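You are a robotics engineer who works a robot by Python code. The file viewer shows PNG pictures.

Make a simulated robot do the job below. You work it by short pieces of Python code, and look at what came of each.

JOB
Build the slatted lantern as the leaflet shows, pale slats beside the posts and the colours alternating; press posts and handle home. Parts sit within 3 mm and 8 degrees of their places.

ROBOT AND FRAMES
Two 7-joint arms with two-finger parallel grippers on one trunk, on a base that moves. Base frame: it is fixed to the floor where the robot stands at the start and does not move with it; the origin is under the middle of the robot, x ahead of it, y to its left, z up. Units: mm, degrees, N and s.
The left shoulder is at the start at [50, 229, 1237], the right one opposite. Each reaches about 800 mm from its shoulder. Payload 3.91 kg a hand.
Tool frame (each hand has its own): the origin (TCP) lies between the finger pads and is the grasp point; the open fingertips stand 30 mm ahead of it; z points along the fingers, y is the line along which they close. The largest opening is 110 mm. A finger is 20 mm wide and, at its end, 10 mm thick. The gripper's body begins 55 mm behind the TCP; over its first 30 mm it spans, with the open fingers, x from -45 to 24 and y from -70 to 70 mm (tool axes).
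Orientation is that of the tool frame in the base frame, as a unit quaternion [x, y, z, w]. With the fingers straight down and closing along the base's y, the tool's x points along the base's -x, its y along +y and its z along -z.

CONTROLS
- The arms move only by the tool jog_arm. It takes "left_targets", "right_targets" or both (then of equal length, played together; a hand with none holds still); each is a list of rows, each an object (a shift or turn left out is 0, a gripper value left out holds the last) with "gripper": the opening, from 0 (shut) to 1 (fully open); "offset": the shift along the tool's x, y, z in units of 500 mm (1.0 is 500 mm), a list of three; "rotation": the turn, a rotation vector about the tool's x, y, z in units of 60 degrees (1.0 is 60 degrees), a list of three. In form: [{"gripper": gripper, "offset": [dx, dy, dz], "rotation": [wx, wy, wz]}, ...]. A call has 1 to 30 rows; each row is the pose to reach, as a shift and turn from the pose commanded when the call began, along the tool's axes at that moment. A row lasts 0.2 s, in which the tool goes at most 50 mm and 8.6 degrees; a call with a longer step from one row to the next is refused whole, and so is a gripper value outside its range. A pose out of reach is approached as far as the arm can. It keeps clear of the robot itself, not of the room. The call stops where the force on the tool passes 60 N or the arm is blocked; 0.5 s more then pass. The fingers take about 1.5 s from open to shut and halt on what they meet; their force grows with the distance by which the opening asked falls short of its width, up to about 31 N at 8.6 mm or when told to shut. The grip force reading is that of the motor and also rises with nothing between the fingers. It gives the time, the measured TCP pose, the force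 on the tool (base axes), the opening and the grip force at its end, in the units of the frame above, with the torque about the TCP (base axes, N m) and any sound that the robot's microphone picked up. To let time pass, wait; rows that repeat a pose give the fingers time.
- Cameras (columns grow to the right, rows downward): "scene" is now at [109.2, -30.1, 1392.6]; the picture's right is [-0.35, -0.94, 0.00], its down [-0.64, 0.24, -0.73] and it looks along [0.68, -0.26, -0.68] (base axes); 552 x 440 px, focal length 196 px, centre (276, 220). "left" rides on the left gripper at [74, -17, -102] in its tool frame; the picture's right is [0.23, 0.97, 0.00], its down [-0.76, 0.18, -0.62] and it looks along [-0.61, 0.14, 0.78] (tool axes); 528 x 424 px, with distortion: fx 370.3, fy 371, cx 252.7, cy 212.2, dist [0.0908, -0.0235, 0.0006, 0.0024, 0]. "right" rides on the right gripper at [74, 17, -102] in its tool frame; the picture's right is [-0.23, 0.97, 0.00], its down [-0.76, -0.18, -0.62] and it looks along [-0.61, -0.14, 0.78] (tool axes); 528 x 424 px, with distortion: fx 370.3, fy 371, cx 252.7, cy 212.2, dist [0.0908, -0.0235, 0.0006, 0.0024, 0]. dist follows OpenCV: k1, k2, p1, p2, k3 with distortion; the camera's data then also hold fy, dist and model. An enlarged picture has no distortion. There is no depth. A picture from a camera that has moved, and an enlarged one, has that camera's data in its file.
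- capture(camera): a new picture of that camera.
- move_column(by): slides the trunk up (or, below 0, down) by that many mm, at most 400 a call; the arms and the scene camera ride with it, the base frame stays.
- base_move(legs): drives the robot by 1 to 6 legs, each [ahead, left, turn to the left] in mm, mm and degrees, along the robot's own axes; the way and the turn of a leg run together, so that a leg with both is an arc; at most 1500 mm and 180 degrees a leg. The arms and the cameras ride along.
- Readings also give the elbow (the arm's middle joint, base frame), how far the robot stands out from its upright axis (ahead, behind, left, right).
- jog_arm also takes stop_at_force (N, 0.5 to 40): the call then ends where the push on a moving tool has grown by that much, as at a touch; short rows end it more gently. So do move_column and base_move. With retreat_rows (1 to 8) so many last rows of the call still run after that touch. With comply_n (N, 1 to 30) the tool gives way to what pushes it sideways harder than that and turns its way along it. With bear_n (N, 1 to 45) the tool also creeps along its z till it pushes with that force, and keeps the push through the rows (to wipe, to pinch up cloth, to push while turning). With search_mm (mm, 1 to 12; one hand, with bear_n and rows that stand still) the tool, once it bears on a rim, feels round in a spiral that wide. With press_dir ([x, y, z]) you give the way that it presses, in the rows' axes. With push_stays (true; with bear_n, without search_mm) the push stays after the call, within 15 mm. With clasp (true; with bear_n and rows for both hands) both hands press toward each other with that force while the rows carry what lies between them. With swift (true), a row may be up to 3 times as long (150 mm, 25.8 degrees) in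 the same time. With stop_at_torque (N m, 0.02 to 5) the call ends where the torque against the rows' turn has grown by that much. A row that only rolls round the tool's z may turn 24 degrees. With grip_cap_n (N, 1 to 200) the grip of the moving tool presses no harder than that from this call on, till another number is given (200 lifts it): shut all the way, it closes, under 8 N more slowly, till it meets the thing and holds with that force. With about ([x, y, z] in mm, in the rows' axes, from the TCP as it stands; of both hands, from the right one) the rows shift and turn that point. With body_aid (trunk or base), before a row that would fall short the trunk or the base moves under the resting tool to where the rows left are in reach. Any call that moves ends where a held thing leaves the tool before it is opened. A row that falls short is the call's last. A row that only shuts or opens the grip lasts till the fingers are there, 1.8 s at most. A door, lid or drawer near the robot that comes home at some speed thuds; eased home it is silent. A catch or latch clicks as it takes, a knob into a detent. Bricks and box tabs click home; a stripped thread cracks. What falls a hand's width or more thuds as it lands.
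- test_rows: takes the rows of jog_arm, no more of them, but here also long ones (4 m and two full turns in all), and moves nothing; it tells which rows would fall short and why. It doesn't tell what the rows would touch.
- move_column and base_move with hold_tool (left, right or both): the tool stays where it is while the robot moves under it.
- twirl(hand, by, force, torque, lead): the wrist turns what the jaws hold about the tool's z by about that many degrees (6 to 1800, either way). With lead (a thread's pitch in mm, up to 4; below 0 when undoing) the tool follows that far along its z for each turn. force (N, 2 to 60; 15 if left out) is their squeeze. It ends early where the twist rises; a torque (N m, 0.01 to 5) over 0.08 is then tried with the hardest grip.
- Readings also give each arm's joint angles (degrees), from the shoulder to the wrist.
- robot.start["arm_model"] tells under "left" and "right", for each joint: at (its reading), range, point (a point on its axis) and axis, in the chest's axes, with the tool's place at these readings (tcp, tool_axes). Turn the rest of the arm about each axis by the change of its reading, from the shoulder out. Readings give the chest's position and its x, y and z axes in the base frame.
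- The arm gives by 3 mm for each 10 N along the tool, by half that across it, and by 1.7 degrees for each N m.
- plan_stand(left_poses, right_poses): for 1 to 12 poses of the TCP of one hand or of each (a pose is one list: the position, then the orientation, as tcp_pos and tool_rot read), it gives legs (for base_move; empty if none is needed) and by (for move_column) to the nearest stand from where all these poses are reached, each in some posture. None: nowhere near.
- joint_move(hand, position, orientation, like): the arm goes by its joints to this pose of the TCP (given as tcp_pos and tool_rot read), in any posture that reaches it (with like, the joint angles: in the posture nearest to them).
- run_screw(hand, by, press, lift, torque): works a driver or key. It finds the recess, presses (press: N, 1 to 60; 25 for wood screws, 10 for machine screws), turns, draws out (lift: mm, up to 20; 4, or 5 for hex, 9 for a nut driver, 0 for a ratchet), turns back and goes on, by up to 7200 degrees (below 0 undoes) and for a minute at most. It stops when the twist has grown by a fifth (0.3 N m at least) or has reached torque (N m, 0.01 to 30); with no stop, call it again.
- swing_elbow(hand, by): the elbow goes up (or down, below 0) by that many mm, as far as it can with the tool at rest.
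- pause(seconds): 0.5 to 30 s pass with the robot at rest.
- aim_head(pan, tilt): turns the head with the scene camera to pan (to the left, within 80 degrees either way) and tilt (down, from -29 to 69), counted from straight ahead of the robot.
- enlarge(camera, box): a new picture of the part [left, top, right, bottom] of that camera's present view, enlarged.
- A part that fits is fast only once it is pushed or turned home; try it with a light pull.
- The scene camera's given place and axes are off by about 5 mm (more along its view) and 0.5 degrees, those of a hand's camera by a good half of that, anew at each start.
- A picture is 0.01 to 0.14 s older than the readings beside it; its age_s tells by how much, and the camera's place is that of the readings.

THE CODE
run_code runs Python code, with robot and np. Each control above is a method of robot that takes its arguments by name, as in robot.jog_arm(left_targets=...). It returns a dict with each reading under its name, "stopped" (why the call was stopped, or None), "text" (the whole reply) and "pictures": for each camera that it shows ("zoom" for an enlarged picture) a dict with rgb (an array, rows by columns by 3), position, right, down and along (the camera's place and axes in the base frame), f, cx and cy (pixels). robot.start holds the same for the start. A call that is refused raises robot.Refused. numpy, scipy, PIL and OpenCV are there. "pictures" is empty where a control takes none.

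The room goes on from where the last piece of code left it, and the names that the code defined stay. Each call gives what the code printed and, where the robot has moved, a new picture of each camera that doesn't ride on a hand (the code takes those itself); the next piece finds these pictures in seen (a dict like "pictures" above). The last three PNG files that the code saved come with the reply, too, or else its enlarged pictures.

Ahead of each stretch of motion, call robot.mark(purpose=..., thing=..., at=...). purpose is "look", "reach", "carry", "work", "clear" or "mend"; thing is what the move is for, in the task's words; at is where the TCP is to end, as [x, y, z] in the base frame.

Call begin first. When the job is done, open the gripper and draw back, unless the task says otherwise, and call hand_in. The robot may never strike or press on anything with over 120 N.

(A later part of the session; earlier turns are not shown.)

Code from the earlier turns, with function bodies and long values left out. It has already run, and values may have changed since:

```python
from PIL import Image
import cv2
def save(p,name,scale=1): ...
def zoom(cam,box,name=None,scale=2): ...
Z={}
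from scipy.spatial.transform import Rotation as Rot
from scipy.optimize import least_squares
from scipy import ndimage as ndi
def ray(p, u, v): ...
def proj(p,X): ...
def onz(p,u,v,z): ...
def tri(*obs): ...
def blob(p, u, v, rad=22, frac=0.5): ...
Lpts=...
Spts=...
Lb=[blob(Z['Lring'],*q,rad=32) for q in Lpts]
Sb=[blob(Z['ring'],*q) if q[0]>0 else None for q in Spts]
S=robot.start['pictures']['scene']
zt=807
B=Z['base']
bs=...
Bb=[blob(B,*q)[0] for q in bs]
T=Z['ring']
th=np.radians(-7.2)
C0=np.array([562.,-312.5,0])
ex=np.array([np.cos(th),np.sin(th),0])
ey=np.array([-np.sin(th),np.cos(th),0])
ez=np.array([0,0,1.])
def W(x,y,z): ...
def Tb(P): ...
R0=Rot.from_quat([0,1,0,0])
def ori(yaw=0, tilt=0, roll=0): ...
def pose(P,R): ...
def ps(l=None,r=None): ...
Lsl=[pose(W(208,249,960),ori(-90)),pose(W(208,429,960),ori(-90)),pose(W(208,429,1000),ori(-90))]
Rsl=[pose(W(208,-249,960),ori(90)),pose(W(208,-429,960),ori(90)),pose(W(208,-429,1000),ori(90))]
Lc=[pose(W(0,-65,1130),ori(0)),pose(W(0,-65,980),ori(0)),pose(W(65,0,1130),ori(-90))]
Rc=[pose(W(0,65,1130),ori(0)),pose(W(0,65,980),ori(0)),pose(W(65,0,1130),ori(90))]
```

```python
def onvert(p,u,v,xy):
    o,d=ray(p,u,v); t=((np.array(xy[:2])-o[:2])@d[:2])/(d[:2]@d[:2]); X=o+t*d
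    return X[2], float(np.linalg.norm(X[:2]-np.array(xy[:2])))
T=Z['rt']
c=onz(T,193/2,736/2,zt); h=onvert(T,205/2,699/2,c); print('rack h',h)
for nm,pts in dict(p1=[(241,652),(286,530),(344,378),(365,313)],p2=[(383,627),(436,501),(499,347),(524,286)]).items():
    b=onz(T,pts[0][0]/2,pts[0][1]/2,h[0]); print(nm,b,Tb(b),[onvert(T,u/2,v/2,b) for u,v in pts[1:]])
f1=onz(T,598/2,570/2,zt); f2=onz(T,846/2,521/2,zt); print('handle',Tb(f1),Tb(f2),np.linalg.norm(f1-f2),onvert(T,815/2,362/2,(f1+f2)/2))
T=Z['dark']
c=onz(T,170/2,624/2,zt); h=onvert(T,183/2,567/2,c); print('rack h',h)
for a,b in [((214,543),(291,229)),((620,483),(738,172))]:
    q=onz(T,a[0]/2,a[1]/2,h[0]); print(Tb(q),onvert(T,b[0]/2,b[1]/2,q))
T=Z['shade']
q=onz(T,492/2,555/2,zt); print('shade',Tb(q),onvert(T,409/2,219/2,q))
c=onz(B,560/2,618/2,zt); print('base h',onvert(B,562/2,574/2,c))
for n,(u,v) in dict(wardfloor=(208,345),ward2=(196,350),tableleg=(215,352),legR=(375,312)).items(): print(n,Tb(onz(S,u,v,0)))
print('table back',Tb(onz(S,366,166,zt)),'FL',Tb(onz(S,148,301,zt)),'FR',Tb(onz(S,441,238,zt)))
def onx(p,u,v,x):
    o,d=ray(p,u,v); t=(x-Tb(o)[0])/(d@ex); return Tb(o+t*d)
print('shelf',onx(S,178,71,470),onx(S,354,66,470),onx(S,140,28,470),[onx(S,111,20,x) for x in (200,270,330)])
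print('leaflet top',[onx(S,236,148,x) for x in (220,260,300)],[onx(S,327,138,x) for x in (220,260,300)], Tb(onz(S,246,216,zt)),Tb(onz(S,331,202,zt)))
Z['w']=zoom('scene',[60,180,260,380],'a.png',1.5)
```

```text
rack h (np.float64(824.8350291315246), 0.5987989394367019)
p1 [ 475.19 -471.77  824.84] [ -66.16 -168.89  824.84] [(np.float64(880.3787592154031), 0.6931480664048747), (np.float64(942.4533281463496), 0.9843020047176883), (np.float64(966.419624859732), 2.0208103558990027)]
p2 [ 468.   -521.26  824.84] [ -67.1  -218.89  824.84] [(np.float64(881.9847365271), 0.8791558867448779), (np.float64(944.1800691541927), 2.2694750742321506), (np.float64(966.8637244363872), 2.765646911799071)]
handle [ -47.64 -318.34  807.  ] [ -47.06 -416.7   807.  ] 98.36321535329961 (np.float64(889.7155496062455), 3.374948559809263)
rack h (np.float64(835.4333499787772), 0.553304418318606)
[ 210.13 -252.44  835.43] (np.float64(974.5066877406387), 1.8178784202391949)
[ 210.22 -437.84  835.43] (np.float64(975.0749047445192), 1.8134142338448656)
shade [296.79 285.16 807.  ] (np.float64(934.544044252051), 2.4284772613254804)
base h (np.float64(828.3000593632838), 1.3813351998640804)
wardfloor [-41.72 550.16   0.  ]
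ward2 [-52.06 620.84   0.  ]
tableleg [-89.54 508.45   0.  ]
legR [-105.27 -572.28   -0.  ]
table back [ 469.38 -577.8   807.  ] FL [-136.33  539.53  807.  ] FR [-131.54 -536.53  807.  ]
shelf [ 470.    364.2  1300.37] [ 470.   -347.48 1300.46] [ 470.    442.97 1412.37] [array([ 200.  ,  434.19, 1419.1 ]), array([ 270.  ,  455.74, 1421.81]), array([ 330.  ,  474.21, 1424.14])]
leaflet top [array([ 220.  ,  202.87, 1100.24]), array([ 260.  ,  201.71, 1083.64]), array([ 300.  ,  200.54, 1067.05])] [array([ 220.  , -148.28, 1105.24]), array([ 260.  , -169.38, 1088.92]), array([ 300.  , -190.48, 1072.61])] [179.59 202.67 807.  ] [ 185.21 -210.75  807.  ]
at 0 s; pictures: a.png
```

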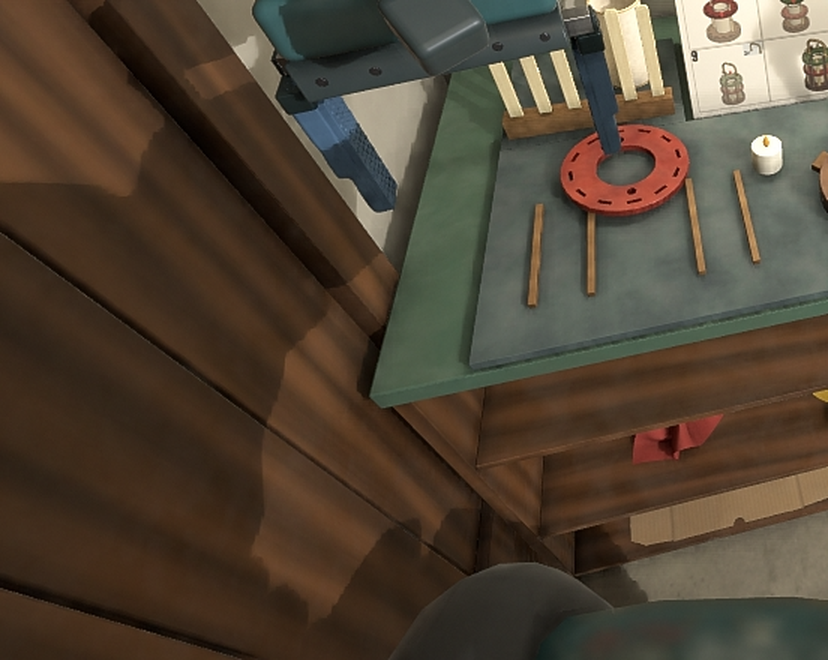

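```python
from scipy.spatial.transform import Slerp
from scipy.interpolate import PchipInterpolator
ST=dict(robot.start)
def upd(o):
    for k,v in o.items():
        if k not in('pictures','text'): ST[k]=v
    return o
def cur(h): return np.array(ST[h+'_tcp_pos'],float),Rot.from_quat(ST[h+'_tool_rot'])
def row(P0,Rr0,P,R,g=None):
    d={'offset':[float(x) for x in Rr0.inv().apply(np.array(P)-P0)/500],'rotation':[float(x) for x in (Rr0.inv()*R).as_rotvec(degrees=True)/60]}
    if g is not None: d['gripper']=float(g)
    return d
def testpath(h,wps,P0=None,Rr0=None,Tf=None):
    if P0 is None: P0,Rr0=cur(h)
    rows=[]
    for w in wps:
        P,R=w[0],w[1]
        if Tf: P,R=Tf(P,R)
        rows.append(row(P0,Rr0,P,R))
    try: return robot.test_rows(**{h+'_targets':rows})['text']
    except robot.Refused as e: return 'REF '+str(e)
def standT(x,y,hd):
    o=W(x,y,0); Rz=Rot.from_euler('z',np.degrees(th)+hd,degrees=True)
    return lambda P,R:(Rz.inv().apply(np.array(P)-o),Rz.inv()*R)
Tf=standT(-418,0,-20)
print(W(-418,0,0))
print(testpath('left',[(W(75,127,950),ori(0)),(W(75,127,845),ori(0)),(W(75,127,920),ori(0)),(W(0,0,920),ori(0)),(W(0,0,850),ori(0)),(W(0,0,1000),ori(0)),(W(200,290,1100),ori(0,12)),(W(297,285,1050),ori(0,12)),(W(297,285,940),ori(0,12)),(W(297,285,1125),ori(0,12)),(W(100,285,1125),ori(0,12)),(W(0,0,1050),ori(0,12)),(W(0,0,950),ori(0,12))],Tf=Tf))
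print(testpath('left',[(W(210,429,1050),ori(0,8)),(W(210,429,990),ori(0,8)),(W(100,300,1100),ori(0,8)),(W(0,65,1160),ori(90,8)),(W(0,65,1000),ori(90,8)),(W(0,65,1160),ori(0,8)),(W(0,-65,1160),ori(-90,8)),(W(0,-65,1000),ori(-90,8))],Tf=Tf))
print(testpath('left',[(W(-57,33,1160),ori(-30,8)),(W(-57,33,1000),ori(-30,8)),(W(-57,-33,1160),ori(30,8)),(W(-57,-33,1000),ori(30,8)),(W(57,-33,1160),ori(-30,8)),(W(57,-33,1000),ori(-30,8))],Tf=Tf))
print(testpath('right',[(W(-66,-169,1050),ori(0)),(W(-66,-169,950),ori(0)),(W(0,49,1100),ori(0)),(W(0,49,950),ori(0)),(W(0,49,1050),ori(0)),(W(50,-350,950),ori(90)),(W(50,-350,838),ori(90)),(W(50,-350,1000),ori(90)),(W(0,-56,1030),ori(0))],Tf=Tf))
```

```text
[ 147.3  -260.11    0.  ]
every row is in reach
left hand would fall short: row 8 (row 8: joint 7 at its end (1 is at the shoulder); short by 139.0 mm and 1.0 degrees; another posture of the arm reaches the last pose; with body_aid the robot looks for a place from which the rows are in reach)
every row is in reach
right hand would fall short: row 1, 2, 3, 4, 5, 6, 7, 8, 9 (row 1: joint 2, 7 at its end (1 is at the shoulder); short by 382.0 mm and 13.0 degrees; no clear posture reaches the last pose from here; it does with the base 100.0 mm ahead and 0.0 to the left; it does with the tool turned by [10.0, -28.0, 0.0] degrees about the base axes; with body_aid the robot looks for a place from which the rows are in reach)
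at 0 s; pictures: scene
```

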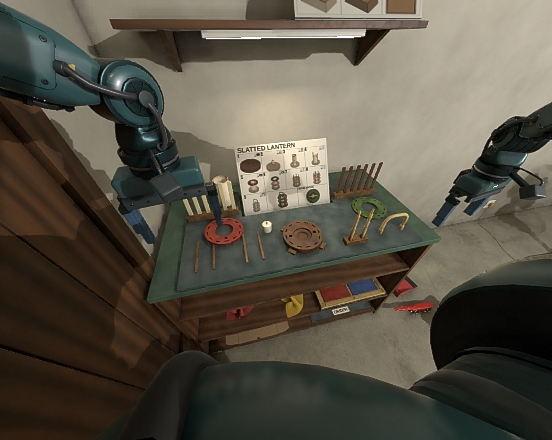

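```python
AM=robot.start['arm_model']
def rv2m(a,t):
    K=np.array([[0,-a[2],a[1]],[a[2],0,-a[0]],[-a[1],a[0],0]]); return np.eye(3)+np.sin(t)*K+(1-np.cos(t))*K@K
def fk(h,q):
    m=AM[h]; Rm=np.eye(3); t=np.zeros(3); pts=[];axs=[]
    for i in range(7):
        a=np.array(m['axis'][i]); a=a/np.linalg.norm(a); p=np.array(m['point'][i])
        pts.append(Rm@p+t); axs.append(Rm@a)
        Ri=rv2m(a,np.radians(q[i]-m['at'][i])); t=Rm@(p-Ri@p)+t; Rm=Rm@Ri
    return Rm@np.array(m['tcp'])+t, Rm@np.array(m['tool_axes']).T, np.array(pts), np.array(axs)
def ik(h,P,R,q0,ez_=None,iters=80,w=0.0):
    q=np.array(q0,float); rg=np.array(AM[h]['range']); Rt=R.as_matrix()
    for it in range(iters):
        p,Rm,pts,axs=fk(h,q)
        e=np.r_[(P-p)/300,Rot.from_matrix(Rt@Rm.T).as_rotvec()]
        J=np.vstack([np.cross(axs,p-pts).T/300,axs.T])
        if ez_ is not None:
            Je=np.zeros(7); Je[:3]=np.cross(axs[:3],pts[3]-pts[:3])[:,2]/300
            J=np.vstack([J,Je]); e=np.r_[e,(ez_-pts[3][2])/300]
        if np.linalg.norm(e)<1e-4: break
        dq=J.T@np.linalg.solve(J@J.T+1e-4*np.eye(len(e)),e)
        dq*=min(1,0.3/np.abs(dq).max())
        q=np.clip(q+np.degrees(dq),rg[:,0],rg[:,1])
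    return q,np.linalg.norm(e),pts[3]
def margin(h,q): rg=np.array(AM[h]['range']); return np.minimum(q-rg[:,0],rg[:,1]-q).min()
def sols(h,P,R,chest=1237,n=12,ezs=(-100,0,100,200)):
    rng=np.random.default_rng(0); rg=np.array(AM[h]['range']); out=[]
    for ez_ in ezs:
        found=[]
        for k in range(n):
            q,e,el=ik(h,P-np.array([0,0,chest]),R,rng.uniform(rg[:,0],rg[:,1])*0.7+0.3*rg.mean(1),ez_)
            if e<1e-3 and not any(np.abs(q-f).max()<3 for f in found):
                found.append(q); print('  ez',ez_,np.round(q),'elbow',np.round(el),'m',round(margin(h,q)))
print('L lantern'); sols('left',*Tf(W(0,0,1050),ori(0)))
print('R lantern'); sols('right',*Tf(W(0,0,1050),ori(0)))
print('R green'); sols('right',*Tf(W(50,-350,838),ori(90)))
```

```text
L lantern
  ez -100 [  65.   38.  -60.  117. -102.  111.  -88.] elbow [ 286.  404. -100.] m 4
  ez 0 [ 90.  43. -89. 117. -90.  91. -86.] elbow [290. 426.   0.] m 24
  ez 0 [ 90.  43. -89. 117.  90. -91.  94.] elbow [290. 426.  -0.] m 24
  ez 100 [-65. 142.  61. 117. -77.  70. -88.] elbow [285. 406. 100.] m 1
  ez 100 [ 115.   38. -119.  117.  -77.   70.  -88.] elbow [285. 406. 100.] m 27
  ez 100 [-65. 142.  61. 117. 103. -70.  92.] elbow [285. 406. 100.] m 1
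  ez 100 [ 115.   38. -119.  117.  103.  -70.   92.] elbow [285. 406. 100.] m 27
  ez 200 [ 136.   21. -146.  117.  124.  -47.   80.] elbow [265. 331. 200.] m 1
R lantern
  ez -100 [  69.  -15.  -65.   76. -120.  112. -120.] elbow [ 328. -132. -100.] m 3
  ez -100 [  69.  -15.  -65.   76.   60. -112.   60.] elbow [ 328. -132. -100.] m 3
  ez 0 [  90.  -10.  -89.   76.  -90.   91. -114.] elbow [ 352. -155.   -0.] m 13
  ez 0 [ 90. -10. -89.  76.  90. -91.  66.] elbow [ 352. -155.   -0.] m 13
  ez 100 [ 111.  -14. -113.   76.  119.  -69.   60.] elbow [ 328. -134.  100.] m 9
R green
  ez -100 [ 71.  22. -96.  58. -99.  69. 108.] elbow [ 328. -326. -100.] m 45
at 0 s; pictures: none, as the robot has not moved
```

```python
def show(o,hands=('left','right')):
    s=f"t={o.get('time')} stopped={o.get('stopped')}"
    for h in hands:
        if h+'_tcp_pos' in o:
            P=np.array(o[h+'_tcp_pos']); R=Rot.from_quat(o[h+'_tool_rot'])
            s+=f"\n {h}: T{Tb(P)} F{np.array(o[h+'_contact_force'])} Tq{np.array(o[h+'_wrist_torque'])} w={o[h+'_gripper_width']} g={o[h+'_grasp_force']} q={np.round(o[h+'_joint angles'])} el={np.round(Tb(o[h+'_elbow']))}"
    for k in o:
        if 'sound' in k or 'mean' in k: s+=f"\n {k}: {o[k]}"
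    print(s)
tgt=W(-420,0,0)[:2]; a=np.radians(-17.2)
V=np.array([[np.sin(a),-(1-np.cos(a))],[1-np.cos(a),np.sin(a)]])/a
leg=np.linalg.solve(V,tgt); print(leg)
robot.mark(purpose='reach',thing='candle',at=[float(x) for x in W(75,127,845)])
o=upd(robot.base_move(legs=[[float(leg[0]),float(leg[1]),-17.2]])); print(o['text'])
```

```text
[ 183.22 -236.09]
time: 2.8
left_tcp_pos: [556.9, -342.8, 1149.0]
left_tool_rot: [0.147, 0.989, -0.001, 0.0]
left_contact_force: [0.3, -0.7, 0.4]
left_wrist_torque: [-0.03, 0.02, 0.0]
left_gripper_width: 109.9
left_grasp_force: 0.0
left_joint angles: [143.8, 4.8, -137.2, 99.4, -31.7, 59.1, -127.3]
left_elbow: [453.2, -99.1, 1481.5]
right_tcp_pos: [273.0, -932.5, 1053.3]
right_tool_rot: [0.147, 0.989, -0.001, 0.0]
right_contact_force: [-0.1, 0.3, 0.0]
right_wrist_torque: [-0.03, 0.01, -0.02]
right_gripper_width: 110.0
right_grasp_force: 0.0
right_joint angles: [-20.4, 135.6, -39.7, 88.6, -22.4, 47.8, 140.5]
right_elbow: [152.3, -734.4, 1432.0]
trunk travel left (down, up): [-457.0, 46.0]
robot x, y, heading: [152.7, -255.0, -16.8]
stands out: [463.0, 295.0, 304.0, 680.0]
chest position: [149.0, -255.6, 1236.8]
chest axes: [[0.9564, -0.2921, 0.0003], [0.2921, 0.9564, -0.0008], [0.0, 0.0008, 1.0]]
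head pan, tilt: [-20.6, 43.1]
at 3 s; pictures: scene
```

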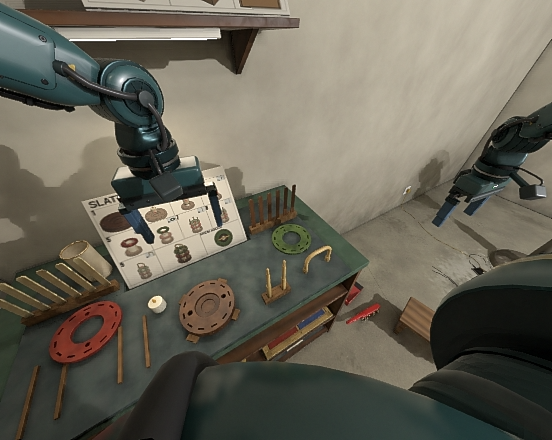

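```python
def zoomat(cam,P,half=46,name=None,scale=2,ref=None):
    p=ref or robot.capture(camera=cam)['pictures'][cam]
    u,v=proj(p,P)[0]; H,Wd=p['rgb'].shape[:2]; hv=half*H/Wd
    u=np.clip(u,half,Wd-half); v=np.clip(v,hv,H-hv)
    z=zoom(cam,[round(u-half),round(v-hv),round(u+half),round(v+hv)],name,scale)
    z['cam']=cam; z['tcp']=cur(cam) if cam!='scene' else None
    return z
Z['base2']=zoomat('scene',W(0,0,827),name='a.png')
Z['green2']=zoomat('scene',W(40,-340,830))
Z['red2']=zoomat('scene',W(105,300,815))
Z['S2']=robot.capture(camera='scene')['pictures']['scene']
L=robot.capture(camera='left')['pictures']['left']; save(L,'L.png',1.5)
Z['Lb1']=zoomat('left',W(20,0,827),half=85,name='b.png')
robot.mark(purpose='look',thing='lantern base and parts',at=[float(x) for x in cur('left')[0]])
o=upd(robot.aim_head(pan=12,tilt=50)); show(o)
```

```text
t=4.1 stopped=None
 left: T[  -0.45  -32.31 1149.1 ] F[0.3 0.1 0.4] Tq[ 0.01 -0.02  0.05] w=109.9 g=0.0 q=[ 144.    5. -137.   99.  -32.   59. -127.] el=[-135.  198. 1482.]
 right: T[-210.08 -653.28 1054.6 ] F[-0.2 -0.5  0.4] Tq[0.   0.02 0.01] w=110.0 g=0.1 q=[-20. 136. -40.  89. -22.  48. 140.] el=[-354. -470. 1432.]
at 4 s; pictures: scene, a.png, L.png, b.png
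```

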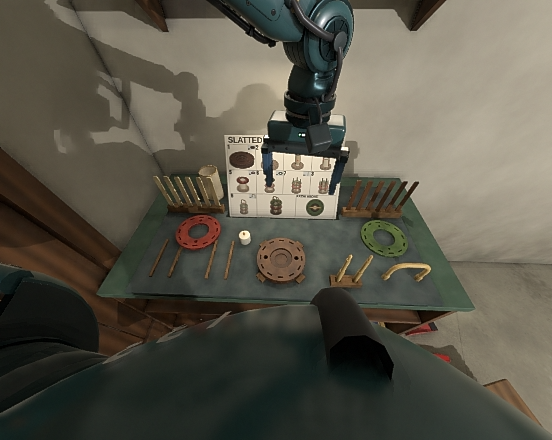

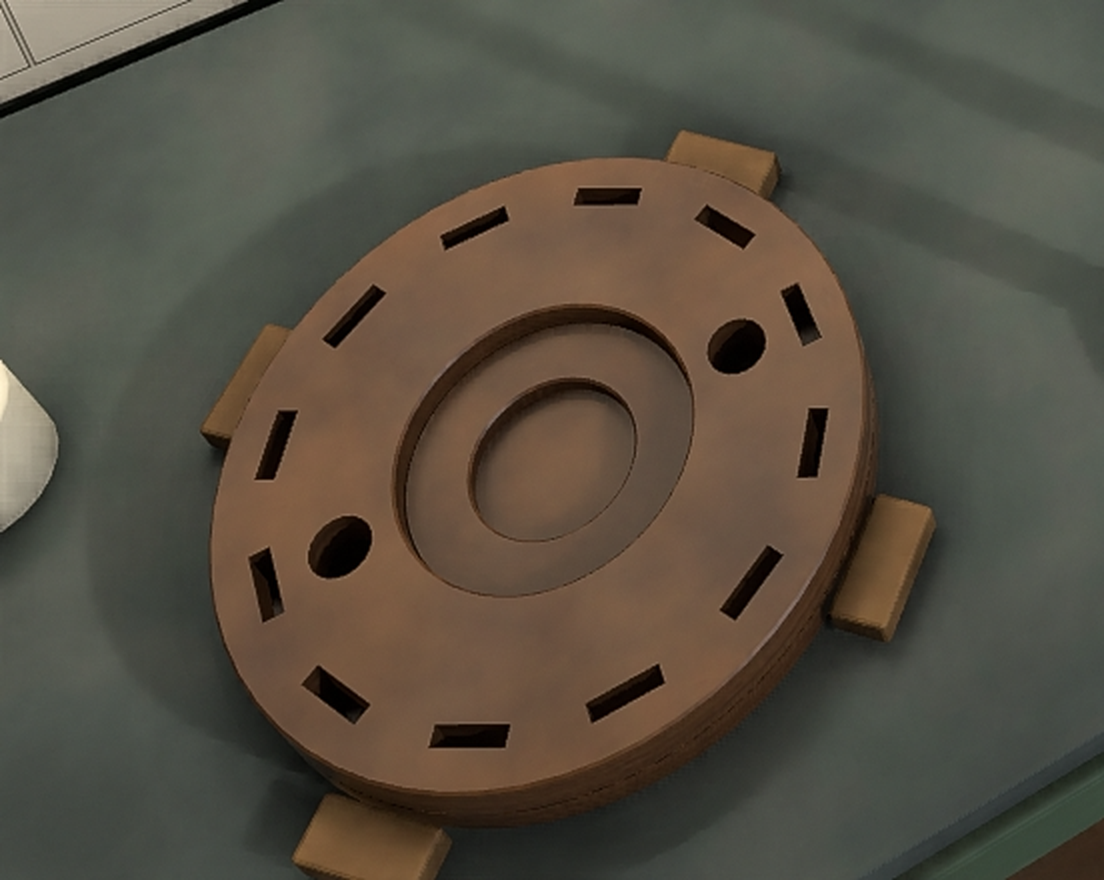

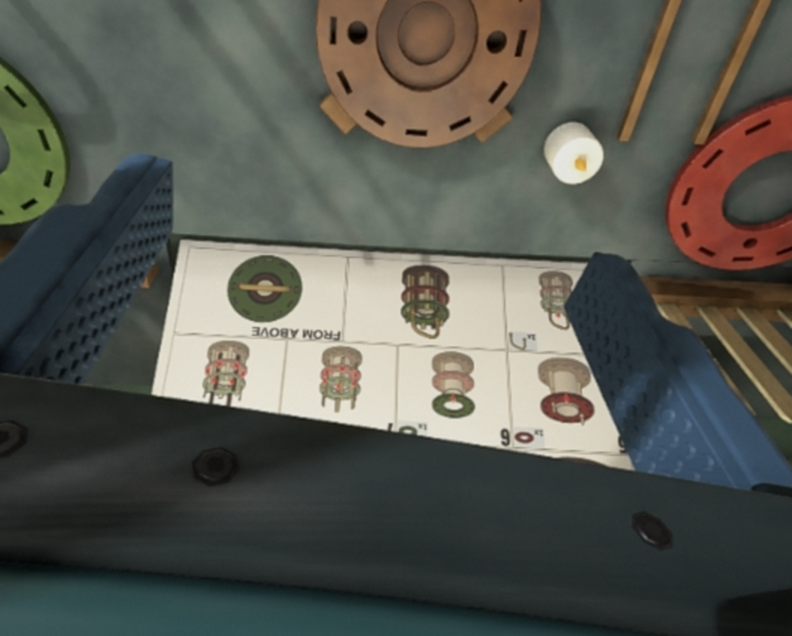

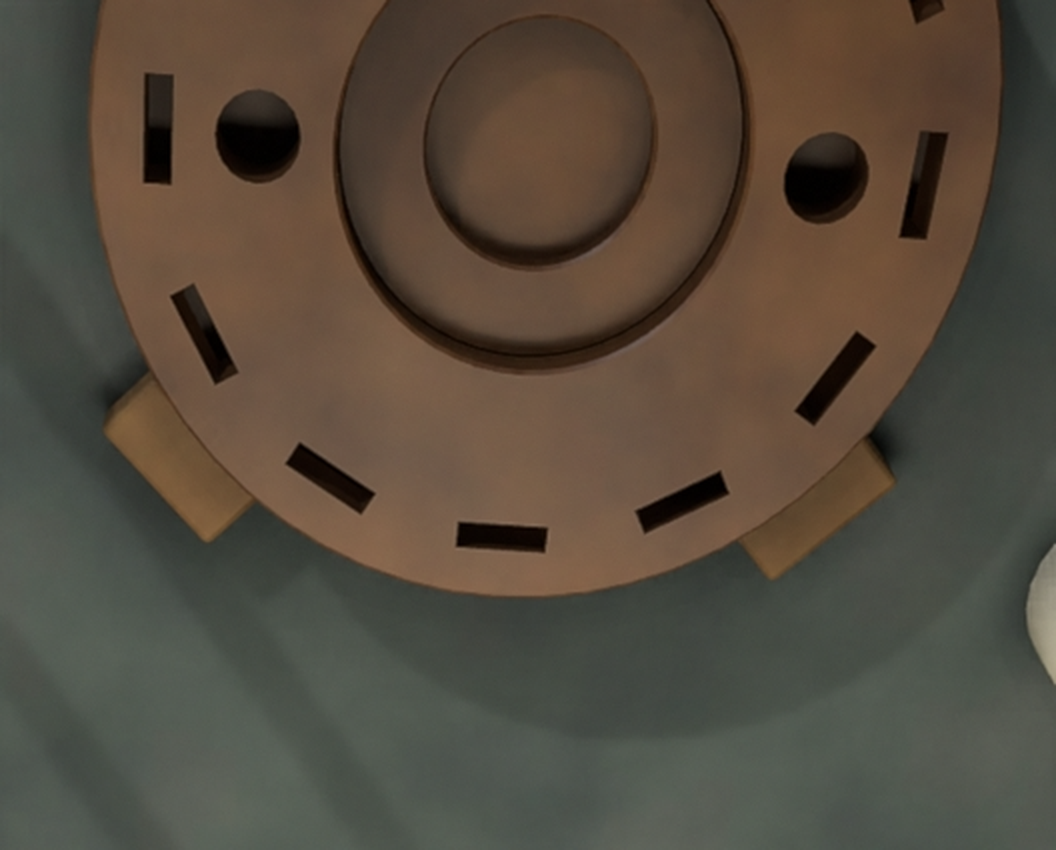

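```python
def prep(p):
    if '_f' not in p: p['_f']=cv2.GaussianBlur(p['rgb'].astype(np.float32),(0,0),0.7)
    return p['_f']
def samp(img,uv):
    sh=uv.shape[:-1]; u=(uv[...,0]-0.5).reshape(-1); v=(uv[...,1]-0.5).reshape(-1)
    return np.stack([ndi.map_coordinates(img[...,c],[v,u],order=1,mode='nearest') for c in range(3)],-1).reshape(sh+(3,))
def edges(p,uv,n,rng=4,pol=0,minc=4):
    # pol=+1: brighter along +n
    img=prep(p); s=np.arange(-rng-1,rng+1.01,0.25)
    I=samp(img,uv[:,None,:]+s[None,:,None]*n[:,None,:])
    G=I[:,4:]-I[:,:-4]; s2=s[2:-2]
    g=np.linalg.norm(G,axis=2)
    pol=np.broadcast_to(pol,(len(uv),))[:,None]
    g=np.where(pol==0,g,np.where(G.sum(2)*pol>0,g,0))
    gw=g*np.exp(-0.5*(s2/(1.2*rng))**2)
    k=gw.argmax(1); ok=(k>1)&(k<len(s2)-2); k=np.clip(k,2,len(s2)-3); i=np.arange(len(uv))
    a,b,c=g[i,k-2],g[i,k],g[i,k+2]; den=a-2*b+c
    d=s2[k]+np.clip(np.where(den<-1e-6,0.5*(a-c)/np.minimum(den,-1e-6),0),-1,1)*0.5
    H,Wd=img.shape[:2]
    ok&=(b>minc)&(uv[:,0]>3)&(uv[:,0]<Wd-3)&(uv[:,1]>3)&(uv[:,1]<H-3)
    return d,ok
def circ(c,r,n=24,a0=0,a1=360):
    a=np.radians(np.linspace(a0,a1,n,endpoint=(a1-a0)<360)); N=np.c_[np.cos(a),np.sin(a),0*a]
    return np.array(c)+r*N, np.c_[-N[:,1],N[:,0],0*a], N
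def slotpts(k,Rs,Ls,Ws):
    a=np.radians(30*k); r=np.array([np.cos(a),np.sin(a),0]); t=np.array([-r[1],r[0],0]); P=[];T=[];N=[]
    for sg in(-1,1):
        for f in(-.36,-.18,0,.18,.36): P.append(r*(Rs+sg*Ws/2)+t*f*Ls);T.append(t);N.append(sg*r)
        for f in(-.15,.15): P.append(r*(Rs+f*Ws)+t*sg*Ls/2);T.append(r);N.append(sg*t)
    return np.array(P),np.array(T),np.array(N)
def discmodel(Rs,Ls,Ws,Rp,rh,slots=range(12),holes=(1,-1)):
    L=[slotpts(k,Rs,Ls,Ws) for k in slots]+[circ([0,s*Rp,0],rh,20) for s in holes]
    return [np.vstack([l[i] for l in L]) for i in range(3)]
def meas(p,P,T,N,rng=4,pol=1,minc=6):
    uv=proj(p,P); t=proj(p,P+0.1*T)-uv; t/=np.linalg.norm(t,axis=1)[:,None]; n=np.c_[-t[:,1],t[:,0]]
    n*=np.sign(((proj(p,P+0.1*N)-uv)*n).sum(1))[:,None]
    d,ok=edges(p,uv,n,rng,pol,minc)
    return uv+d[:,None]*n,n,ok
def place(x,M):
    R=Rot.from_euler('z',np.degrees(th)+x[3],degrees=True).as_matrix()
    R=Rot.from_rotvec(np.radians(x[4]*ex+x[5]*ey)).as_matrix()@R
    return M[0]@R.T+W(*x[:3]),M[1]@R.T,M[2]@R.T
def overlay(p,Ps,name,scale=2,extra=None):
    im=np.array(Image.fromarray(p['rgb']).resize((p['rgb'].shape[1]*scale,p['rgb'].shape[0]*scale),Image.LANCZOS))
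    cols=[(0,255,255),(255,0,255),(255,255,0),(0,255,0)]
    for j,P in enumerate(Ps):
        for u,v in (proj(p,P) if np.shape(P)[-1]==3 else P):
            if abs(u)<5000 and abs(v)<5000: cv2.circle(im,(int((u*scale-.5)*16),int((v*scale-.5)*16)),16,cols[j%4],-1,cv2.LINE_AA,4)
    Image.fromarray(im).save(name)
def coarse(p,P,T,N,maxs=30,step=1):
    # best 2D shift by edge polarity score
    img=prep(p).sum(2); uv=proj(p,P); n=proj(p,P+0.1*N)-uv; n/=np.linalg.norm(n,axis=1)[:,None]
    best=(-1e9,None); H,Wd=img.shape
    sh=np.array([(a,b) for a in range(-maxs,maxs+1,step) for b in range(-maxs,maxs+1,step)])
    def at(q):
        q=np.floor(q[None]+sh[:,None]).astype(int); return img[np.clip(q[...,1],0,H-1),np.clip(q[...,0],0,Wd-1)]
    sc=np.clip(at(uv+2*n)-at(uv-2*n),-40,60).sum(1)
    return sh[sc.argmax()]
DIM=dict(base=[65.5,16.5,4.8,49,7],red=[65.5,16.5,4.8,49,5.8],green=[65.5,16.5,4.8,49,3.8])
def fitdisc(p,x0,dim,free=(0,1,2,3,4,5),maxs=30,slots=range(12),holes=(1,-1),verbose=True,rngs=(5,3,2)):
    M=discmodel(*dim,slots=slots,holes=holes); x=np.array(x0,float); free=list(free)
    if maxs:
        P,T,N=place(x,M); s=coarse(p,P,T,N,maxs); c=proj(p,W(*x[:3]))[0]+s; x[:2]=Tb(onz(p,*c,x[2]))[:2]
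    for rng in rngs:
        q,n,ok=meas(p,*place(x,M),rng=rng)
        def f(y):
            xx=x.copy(); xx[free]=y; return ((proj(p,place(xx,M)[0])-q)*n).sum(1)[ok]
        r=least_squares(f,x[free],loss='cauchy',f_scale=0.7); x[free]=r.x
    res=np.zeros(len(ok)); res[ok]=r.fun; ok&=np.abs(res)<1.5
    if verbose: print(np.round(x,2),'n',ok.sum(),'/',len(ok),'rms',res[ok].std().round(2))
    return x,(q,n,ok)
Z['S3']=robot.capture(camera='scene')['pictures']['scene']
Z['base3']=zoomat('scene',W(0,0,827)); Z['red3']=zoomat('scene',W(105,300,815)); Z['green3']=zoomat('scene',W(98,-358,815))
OBS=[]
for k in ['base','base2','base3','Lb1']:
    x,m=fitdisc(Z[k],[0,0,828,0,0,0],DIM['base']); OBS.append((k,'base',m))
for k in ['ring','red2','red3','Lring']:
    x,m=fitdisc(Z[k],[102,300,820,-82,0,3],DIM['red']); OBS.append((k,'red',m))
    if k=='red3': overlay(Z[k],[place(x,discmodel(*DIM['red']))[0]],'a.png')
for k in ['rt','green2','green3','Rh']:
    x,m=fitdisc(Z[k],[98,-358,816,-85,0,0],DIM['green'],free=(0,1,3) if k=='Rh' else range(6)); OBS.append((k,'green',m))
    if k=='green3': overlay(Z[k],[place(x,discmodel(*DIM['green']))[0]],'b.png')
```

```text
[ -0.27   0.3  827.48  -0.26  -0.34   0.12] n 208 / 208 rms 0.22
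[  0.35   2.01 826.07  -0.33  -0.27   0.25] n 208 / 208 rms 0.33
[  3.    -3.96 828.27  -0.27  -0.41  -0.04] n 208 / 208 rms 0.29
[ 15.13   2.89 820.16  -0.44  -0.4   -0.28] n 135 / 208 rms 0.45
[105.5  300.55 816.29 -83.43   2.46   2.37] n 188 / 208 rms 0.28
[106.23 302.02 815.02 -83.4    2.57   2.5 ] n 208 / 208 rms 0.44
[108.6  296.21 817.09 -83.35   2.42   2.28] n 208 / 208 rms 0.33
[120.4  304.49 811.72 -83.57   2.77   2.04] n 207 / 208 rms 0.42
[ 100.42 -360.23  815.94  -87.64   -0.4     0.29] n 196 / 208 rms 0.21
[ 101.25 -358.6   813.68  -87.62   -0.33    0.39] n 208 / 208 rms 0.23
[ 104.07 -364.5   817.34  -87.61   -0.48    0.17] n 208 / 208 rms 0.25
[  96.89 -358.64  816.    -86.75    0.      0.  ] n 59 / 208 rms 0.65
at 4 s; pictures: a.png, b.png
```

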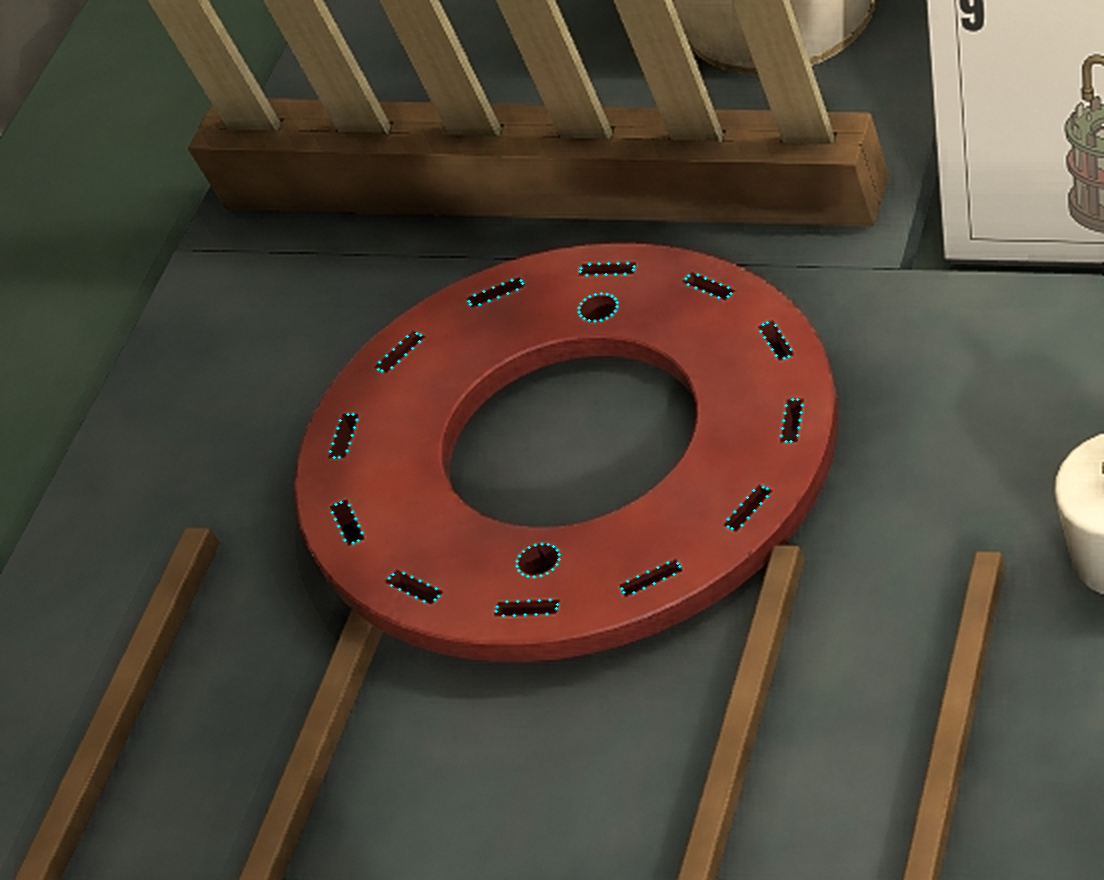

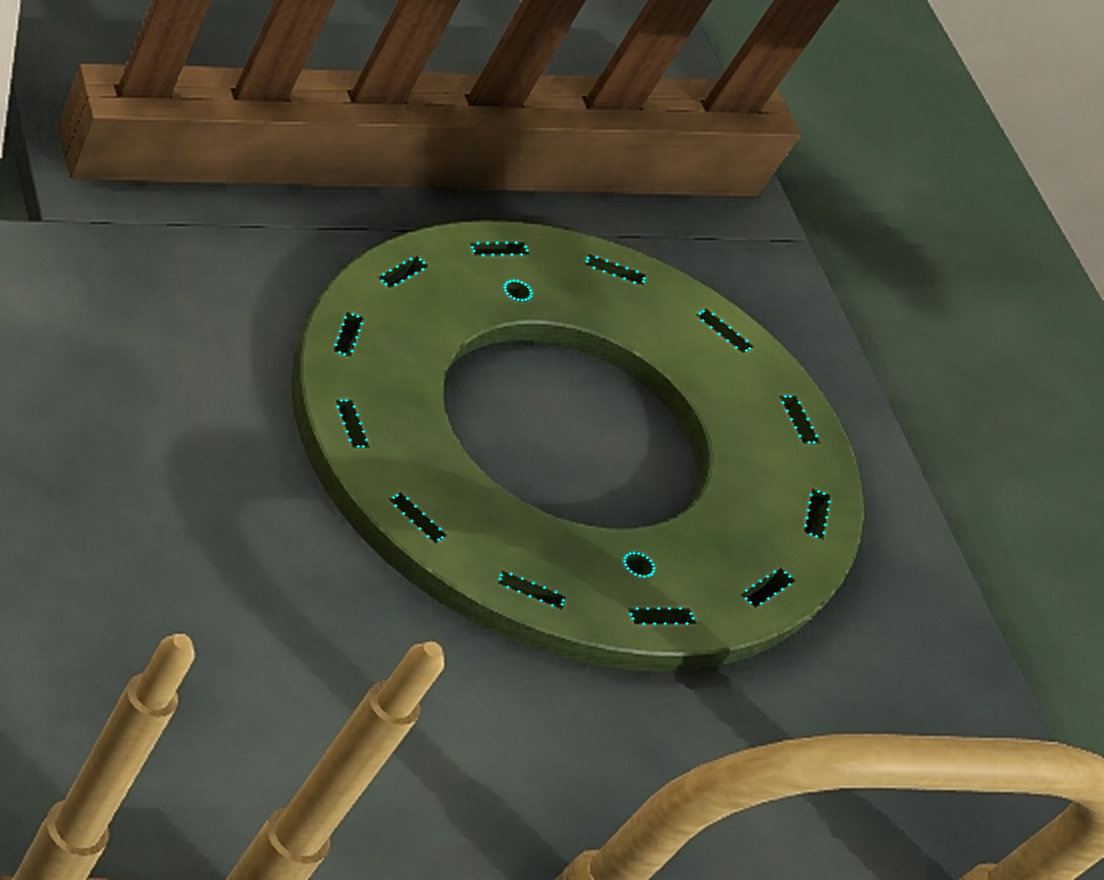

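```python
for k in ['base','rt','lt','ring','dark','shade']: Z[k]['cam']='scene'
Z['Lring']['cam']='left'; Z['Rh']['cam']='right'
MOUNT={c:np.zeros(6) for c in('scene','left','right')}
def corr(p,m,e=None):
    A=np.array([p['right'],p['down'],p['along']],float).T
    U,_,Vt=np.linalg.svd(A); A=U@Vt
    mm=m if e is None else m+e
    A2=A@Rot.from_rotvec(np.radians(mm[3:])).as_matrix()
    q={k:v for k,v in p.items()}; q['position']=np.array(p['position'])+A@mm[:3]
    q['right'],q['down'],q['along']=A2.T
    return q
def vkey(p): return (p['cam'],)+tuple(np.round(p['position'],1))
XO=dict(base=np.array([0,0,828,0,0,0.]),red=np.array([105,300,816,-83.4,2.5,2.4]),green=np.array([101,-360,816,-87.6,0,0]))
DIMS=np.array([65.5,16.5,4.8,49,7,5.8,3.8,16.5,4.8])
def dimof(o,D): return [D[0],D[1] if o=='base' else D[7],D[2] if o=='base' else D[8],D[3],D[{'base':4,'red':5,'green':6}[o]]]
def BA(OBS,extra=None,sn=(0.7,0.1)):
    global DIMS
    views=sorted({vkey(Z[k]) for k,_,_ in OBS}); objs=sorted({o for _,o,_ in OBS}); cams=['scene','left','right']
    x0=np.r_[np.concatenate([MOUNT[c] for c in cams]),DIMS,np.concatenate([XO[o] for o in objs]),np.zeros(6*len(views))]
    nd=len(DIMS); io=18+nd; iv=io+6*len(objs)
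    def f(x,det=False):
        r=[]; D=x[18:io]; Ms={o:place(x[io+6*i:io+6*i+6],discmodel(*dimof(o.split('_')[0],D)))[0] for i,o in enumerate(objs)}
        for k,o,(q,n,ok) in OBS:
            p=Z[k]; ci=cams.index(p['cam']); vi=views.index(vkey(p))
            pc=corr(p,x[6*ci:6*ci+6],x[iv+6*vi:iv+6*vi+6]); rr=((proj(pc,Ms[o])-q)*n).sum(1)[ok]
            if det: print(k,o,rr.std().round(2),len(rr))
            r.append(rr/1.0)
        r.append(x[:6]/np.array([4,4,6,.5,.5,.5])); r.append(x[6:18]/np.tile([2.5,2.5,3.5,.3,.3,.3],2))
        r.append(x[iv:]/np.tile([sn[0]]*3+[sn[1]]*3,len(views)))
        for i,o in enumerate(objs):
            if o in('base','green'): r.append(x[io+6*i+4:io+6*i+6]/0.03)
        if extra: r.append(extra({o:x[io+6*i:io+6*i+6] for i,o in enumerate(objs)},D))
        return np.concatenate(r)
    r=least_squares(f,x0); x=r.x; sd=np.sqrt(np.diag(np.linalg.pinv(r.jac.T@r.jac)))
    for i,c in enumerate(cams): MOUNT[c]=x[6*i:6*i+6]; print(c,MOUNT[c],sd[6*i:6*i+6])
    DIMS=x[18:io]; print('dims',DIMS,sd[18:io])
    for i,o in enumerate(objs): XO[o]=x[io+6*i:io+6*i+6]; print(o,XO[o],sd[io+6*i:io+6*i+6])
    global VE; VE={v:x[iv+6*i:iv+6*i+6] for i,v in enumerate(views)}
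    for v in views: print(v[0],np.array(v[1:]),VE[v])
    f(x,True)
BA(OBS)
def cp(p): return corr(p,MOUNT[p['cam']],VE.get(vkey(p)))
```

```text
scene [-1.59 -1.88  8.92  0.12 -0.23  0.32] [1.39 1.73 1.94 0.08 0.1  0.11]
left [-0.95 -0.5  -3.5   0.08  0.06  0.  ] [1.58 1.75 2.02 0.12 0.14 0.12]
right [ 1.25  2.2   5.09 -0.38 -0.11  0.15] [1.95 1.96 2.36 0.23 0.23 0.18]
dims [65.93 16.91  4.75 48.96  7.22  5.53  3.78 16.94  4.76] [0.17 0.09 0.05 0.13 0.04 0.05 0.06 0.08 0.04]
base [ 12.65   1.76 819.89  -0.36  -0.    -0.  ] [1.76 1.59 2.35 0.12 0.03 0.03]
green [ 113.88 -361.08  806.22  -87.63    0.      0.01] [2.08 1.87 2.43 0.13 0.03 0.03]
red [119.76 303.77 810.42 -83.47   2.82   2.13] [2.08 1.93 2.4  0.12 0.08 0.08]
left [ 341.5   18.6 1251.5] [ 0.2  -0.12 -0.04  0.01  0.06 -0.02]
left [ 481.  -338.4 1251.2] [-0.28  0.08 -0.1  -0.   -0.05  0.03]
right [ 240.5 -593.8 1154.9] [ 0.1   0.17  0.2  -0.04 -0.01  0.02]
scene [ 109.2  -30.1 1392.6] [ 0.06 -0.1   0.17  0.01 -0.01  0.  ]
scene [ 245.4 -316.9 1392.7] [ 0.37 -0.08 -0.09  0.01  0.01 -0.  ]
scene [ 257.  -273.2 1382.9] [-0.48  0.13  0.04 -0.01 -0.01  0.01]
base base 0.13 208
base2 base 0.14 208
base3 base 0.14 208
Lb1 base 0.14 135
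ring red 0.18 188
red2 red 0.15 208
red3 red 0.16 208
Lring red 0.13 207
rt green 0.15 196
green2 green 0.15 208
green3 green 0.16 208
Rh green 0.6 59
at 4 s; pictures: none, as the robot has not moved
```

```python
def fitgen(views,model,x0,rngs=(6,3,2),prior=None,minc=5,verbose=True,fs=0.6):
    # model(x,p)->(P,T,N,pol); views: list of corrected pictures
    x=np.array(x0,float)
    for rng in rngs:
        ms=[]
        for p in views:
            P,T,N,pol=model(x,p); ms.append(meas(p,P,T,N,rng,pol,minc))
        def f(y):
            r=[((proj(p,model(y,p)[0])-q)*n).sum(1)[ok] for p,(q,n,ok) in zip(views,ms)]
            if prior is not None: r.append((y-np.array(x0))/np.array(prior)*0.5)
            return np.concatenate(r)
        r=least_squares(f,x,loss='cauchy',f_scale=fs); x=r.x
    if verbose:
        sd=np.sqrt(np.diag(np.linalg.pinv(r.jac.T@r.jac)))*0.5
        print(np.round(x,2),'sd',np.round(sd,2),'n',len(r.fun),'inl',(np.abs(r.fun)<1).sum(),'med',np.median(np.abs(r.fun)).round(2))
    return x
def cat(L): return [np.concatenate([l[i] for l in L]) for i in range(len(L[0]))]
def arc(c,r,p,a0=0,a1=360,n=24,pol=0):
    # angles counted from the direction toward the camera
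    d=np.array(p['position'])-c; b=np.degrees(np.arctan2(d[1],d[0]))
    P,T,N=circ(c,r,n,b+a0,b+a1); return P,T,N,np.full(n,pol)
def sil(A,Bp,r,p,n=8,pol=0,sides=(1,-1)):
    A=np.array(A,float);Bp=np.array(Bp,float); ax=(Bp-A)/np.linalg.norm(Bp-A); d=np.array(p['position'])-A; d-=ax*(d@ax); D=np.linalg.norm(d); d/=D; s=np.cross(ax,d); c=r/D
    out=[]
    for sg in sides:
        N=c*d+sg*np.sqrt(1-c*c)*s; P=A+np.linspace(0,1,n)[:,None]*(Bp-A)+r*N
        out.append((P,np.tile(ax,(n,1)),np.tile(N,(n,1)),np.full(n,pol)))
    return cat(out)
xb=XO['base']; bv=[cp(Z[k]) for k in('base','base2','base3','Lb1')]
def mb(x,p):
    c=lambda z:W(xb[0],xb[1],z)
    return cat([arc(c(xb[2]),x[0],p,100,260),arc(c(xb[2]),x[1],p),arc(c(xb[2]-x[2]),x[1],p,140,220,12),arc(c(xb[2]-x[2]),x[3],p),arc(c(xb[2]-x[4]),x[3],p,140,220,12)])
x=fitgen(bv,mb,[78,35,6,19.5,10],rngs=(4,2,2),minc=3); overlay(bv[2],[mb(x,bv[2])[0]],'a.png')
Z['c3']=zoomat('scene',W(87,129,815),half=46); Z['cL']=zoomat('left',W(87,129,815),half=50)
cv=[cp(Z[k]) for k in('base','c3','cL')]
print(tri((cv[0],127/2,228/2),))if 0 else None
def mc(x,p):
    c=lambda z:W(x[0],x[1],z)
    return cat([arc(c(x[3]),x[2],p,120,240,12,-1),sil(c(x[4]+4),c(x[3]-4),x[2],p,pol=-1),arc(c(x[4]),x[2],p,-60,60,12,-1)])
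xc=fitgen(cv,mc,[87,129,17,828,798],rngs=(20,10,4,2)); overlay(cv[1],[mc(xc,cv[1])[0]],'b.png'); overlay(cv[2],[mc(xc,cv[2])[0]],'c.png')
```

```text
[77.15 35.88  9.39 20.24  9.49] sd [0.04 0.05 0.12 0.04 0.15] n 375 inl 300 med 0.4
[ 91.39 130.07  18.91 829.16 797.84] sd [0.11 0.1  0.03 0.24 0.33] n 111 inl 89 med 0.6
at 4 s; pictures: a.png, b.png, c.png
```

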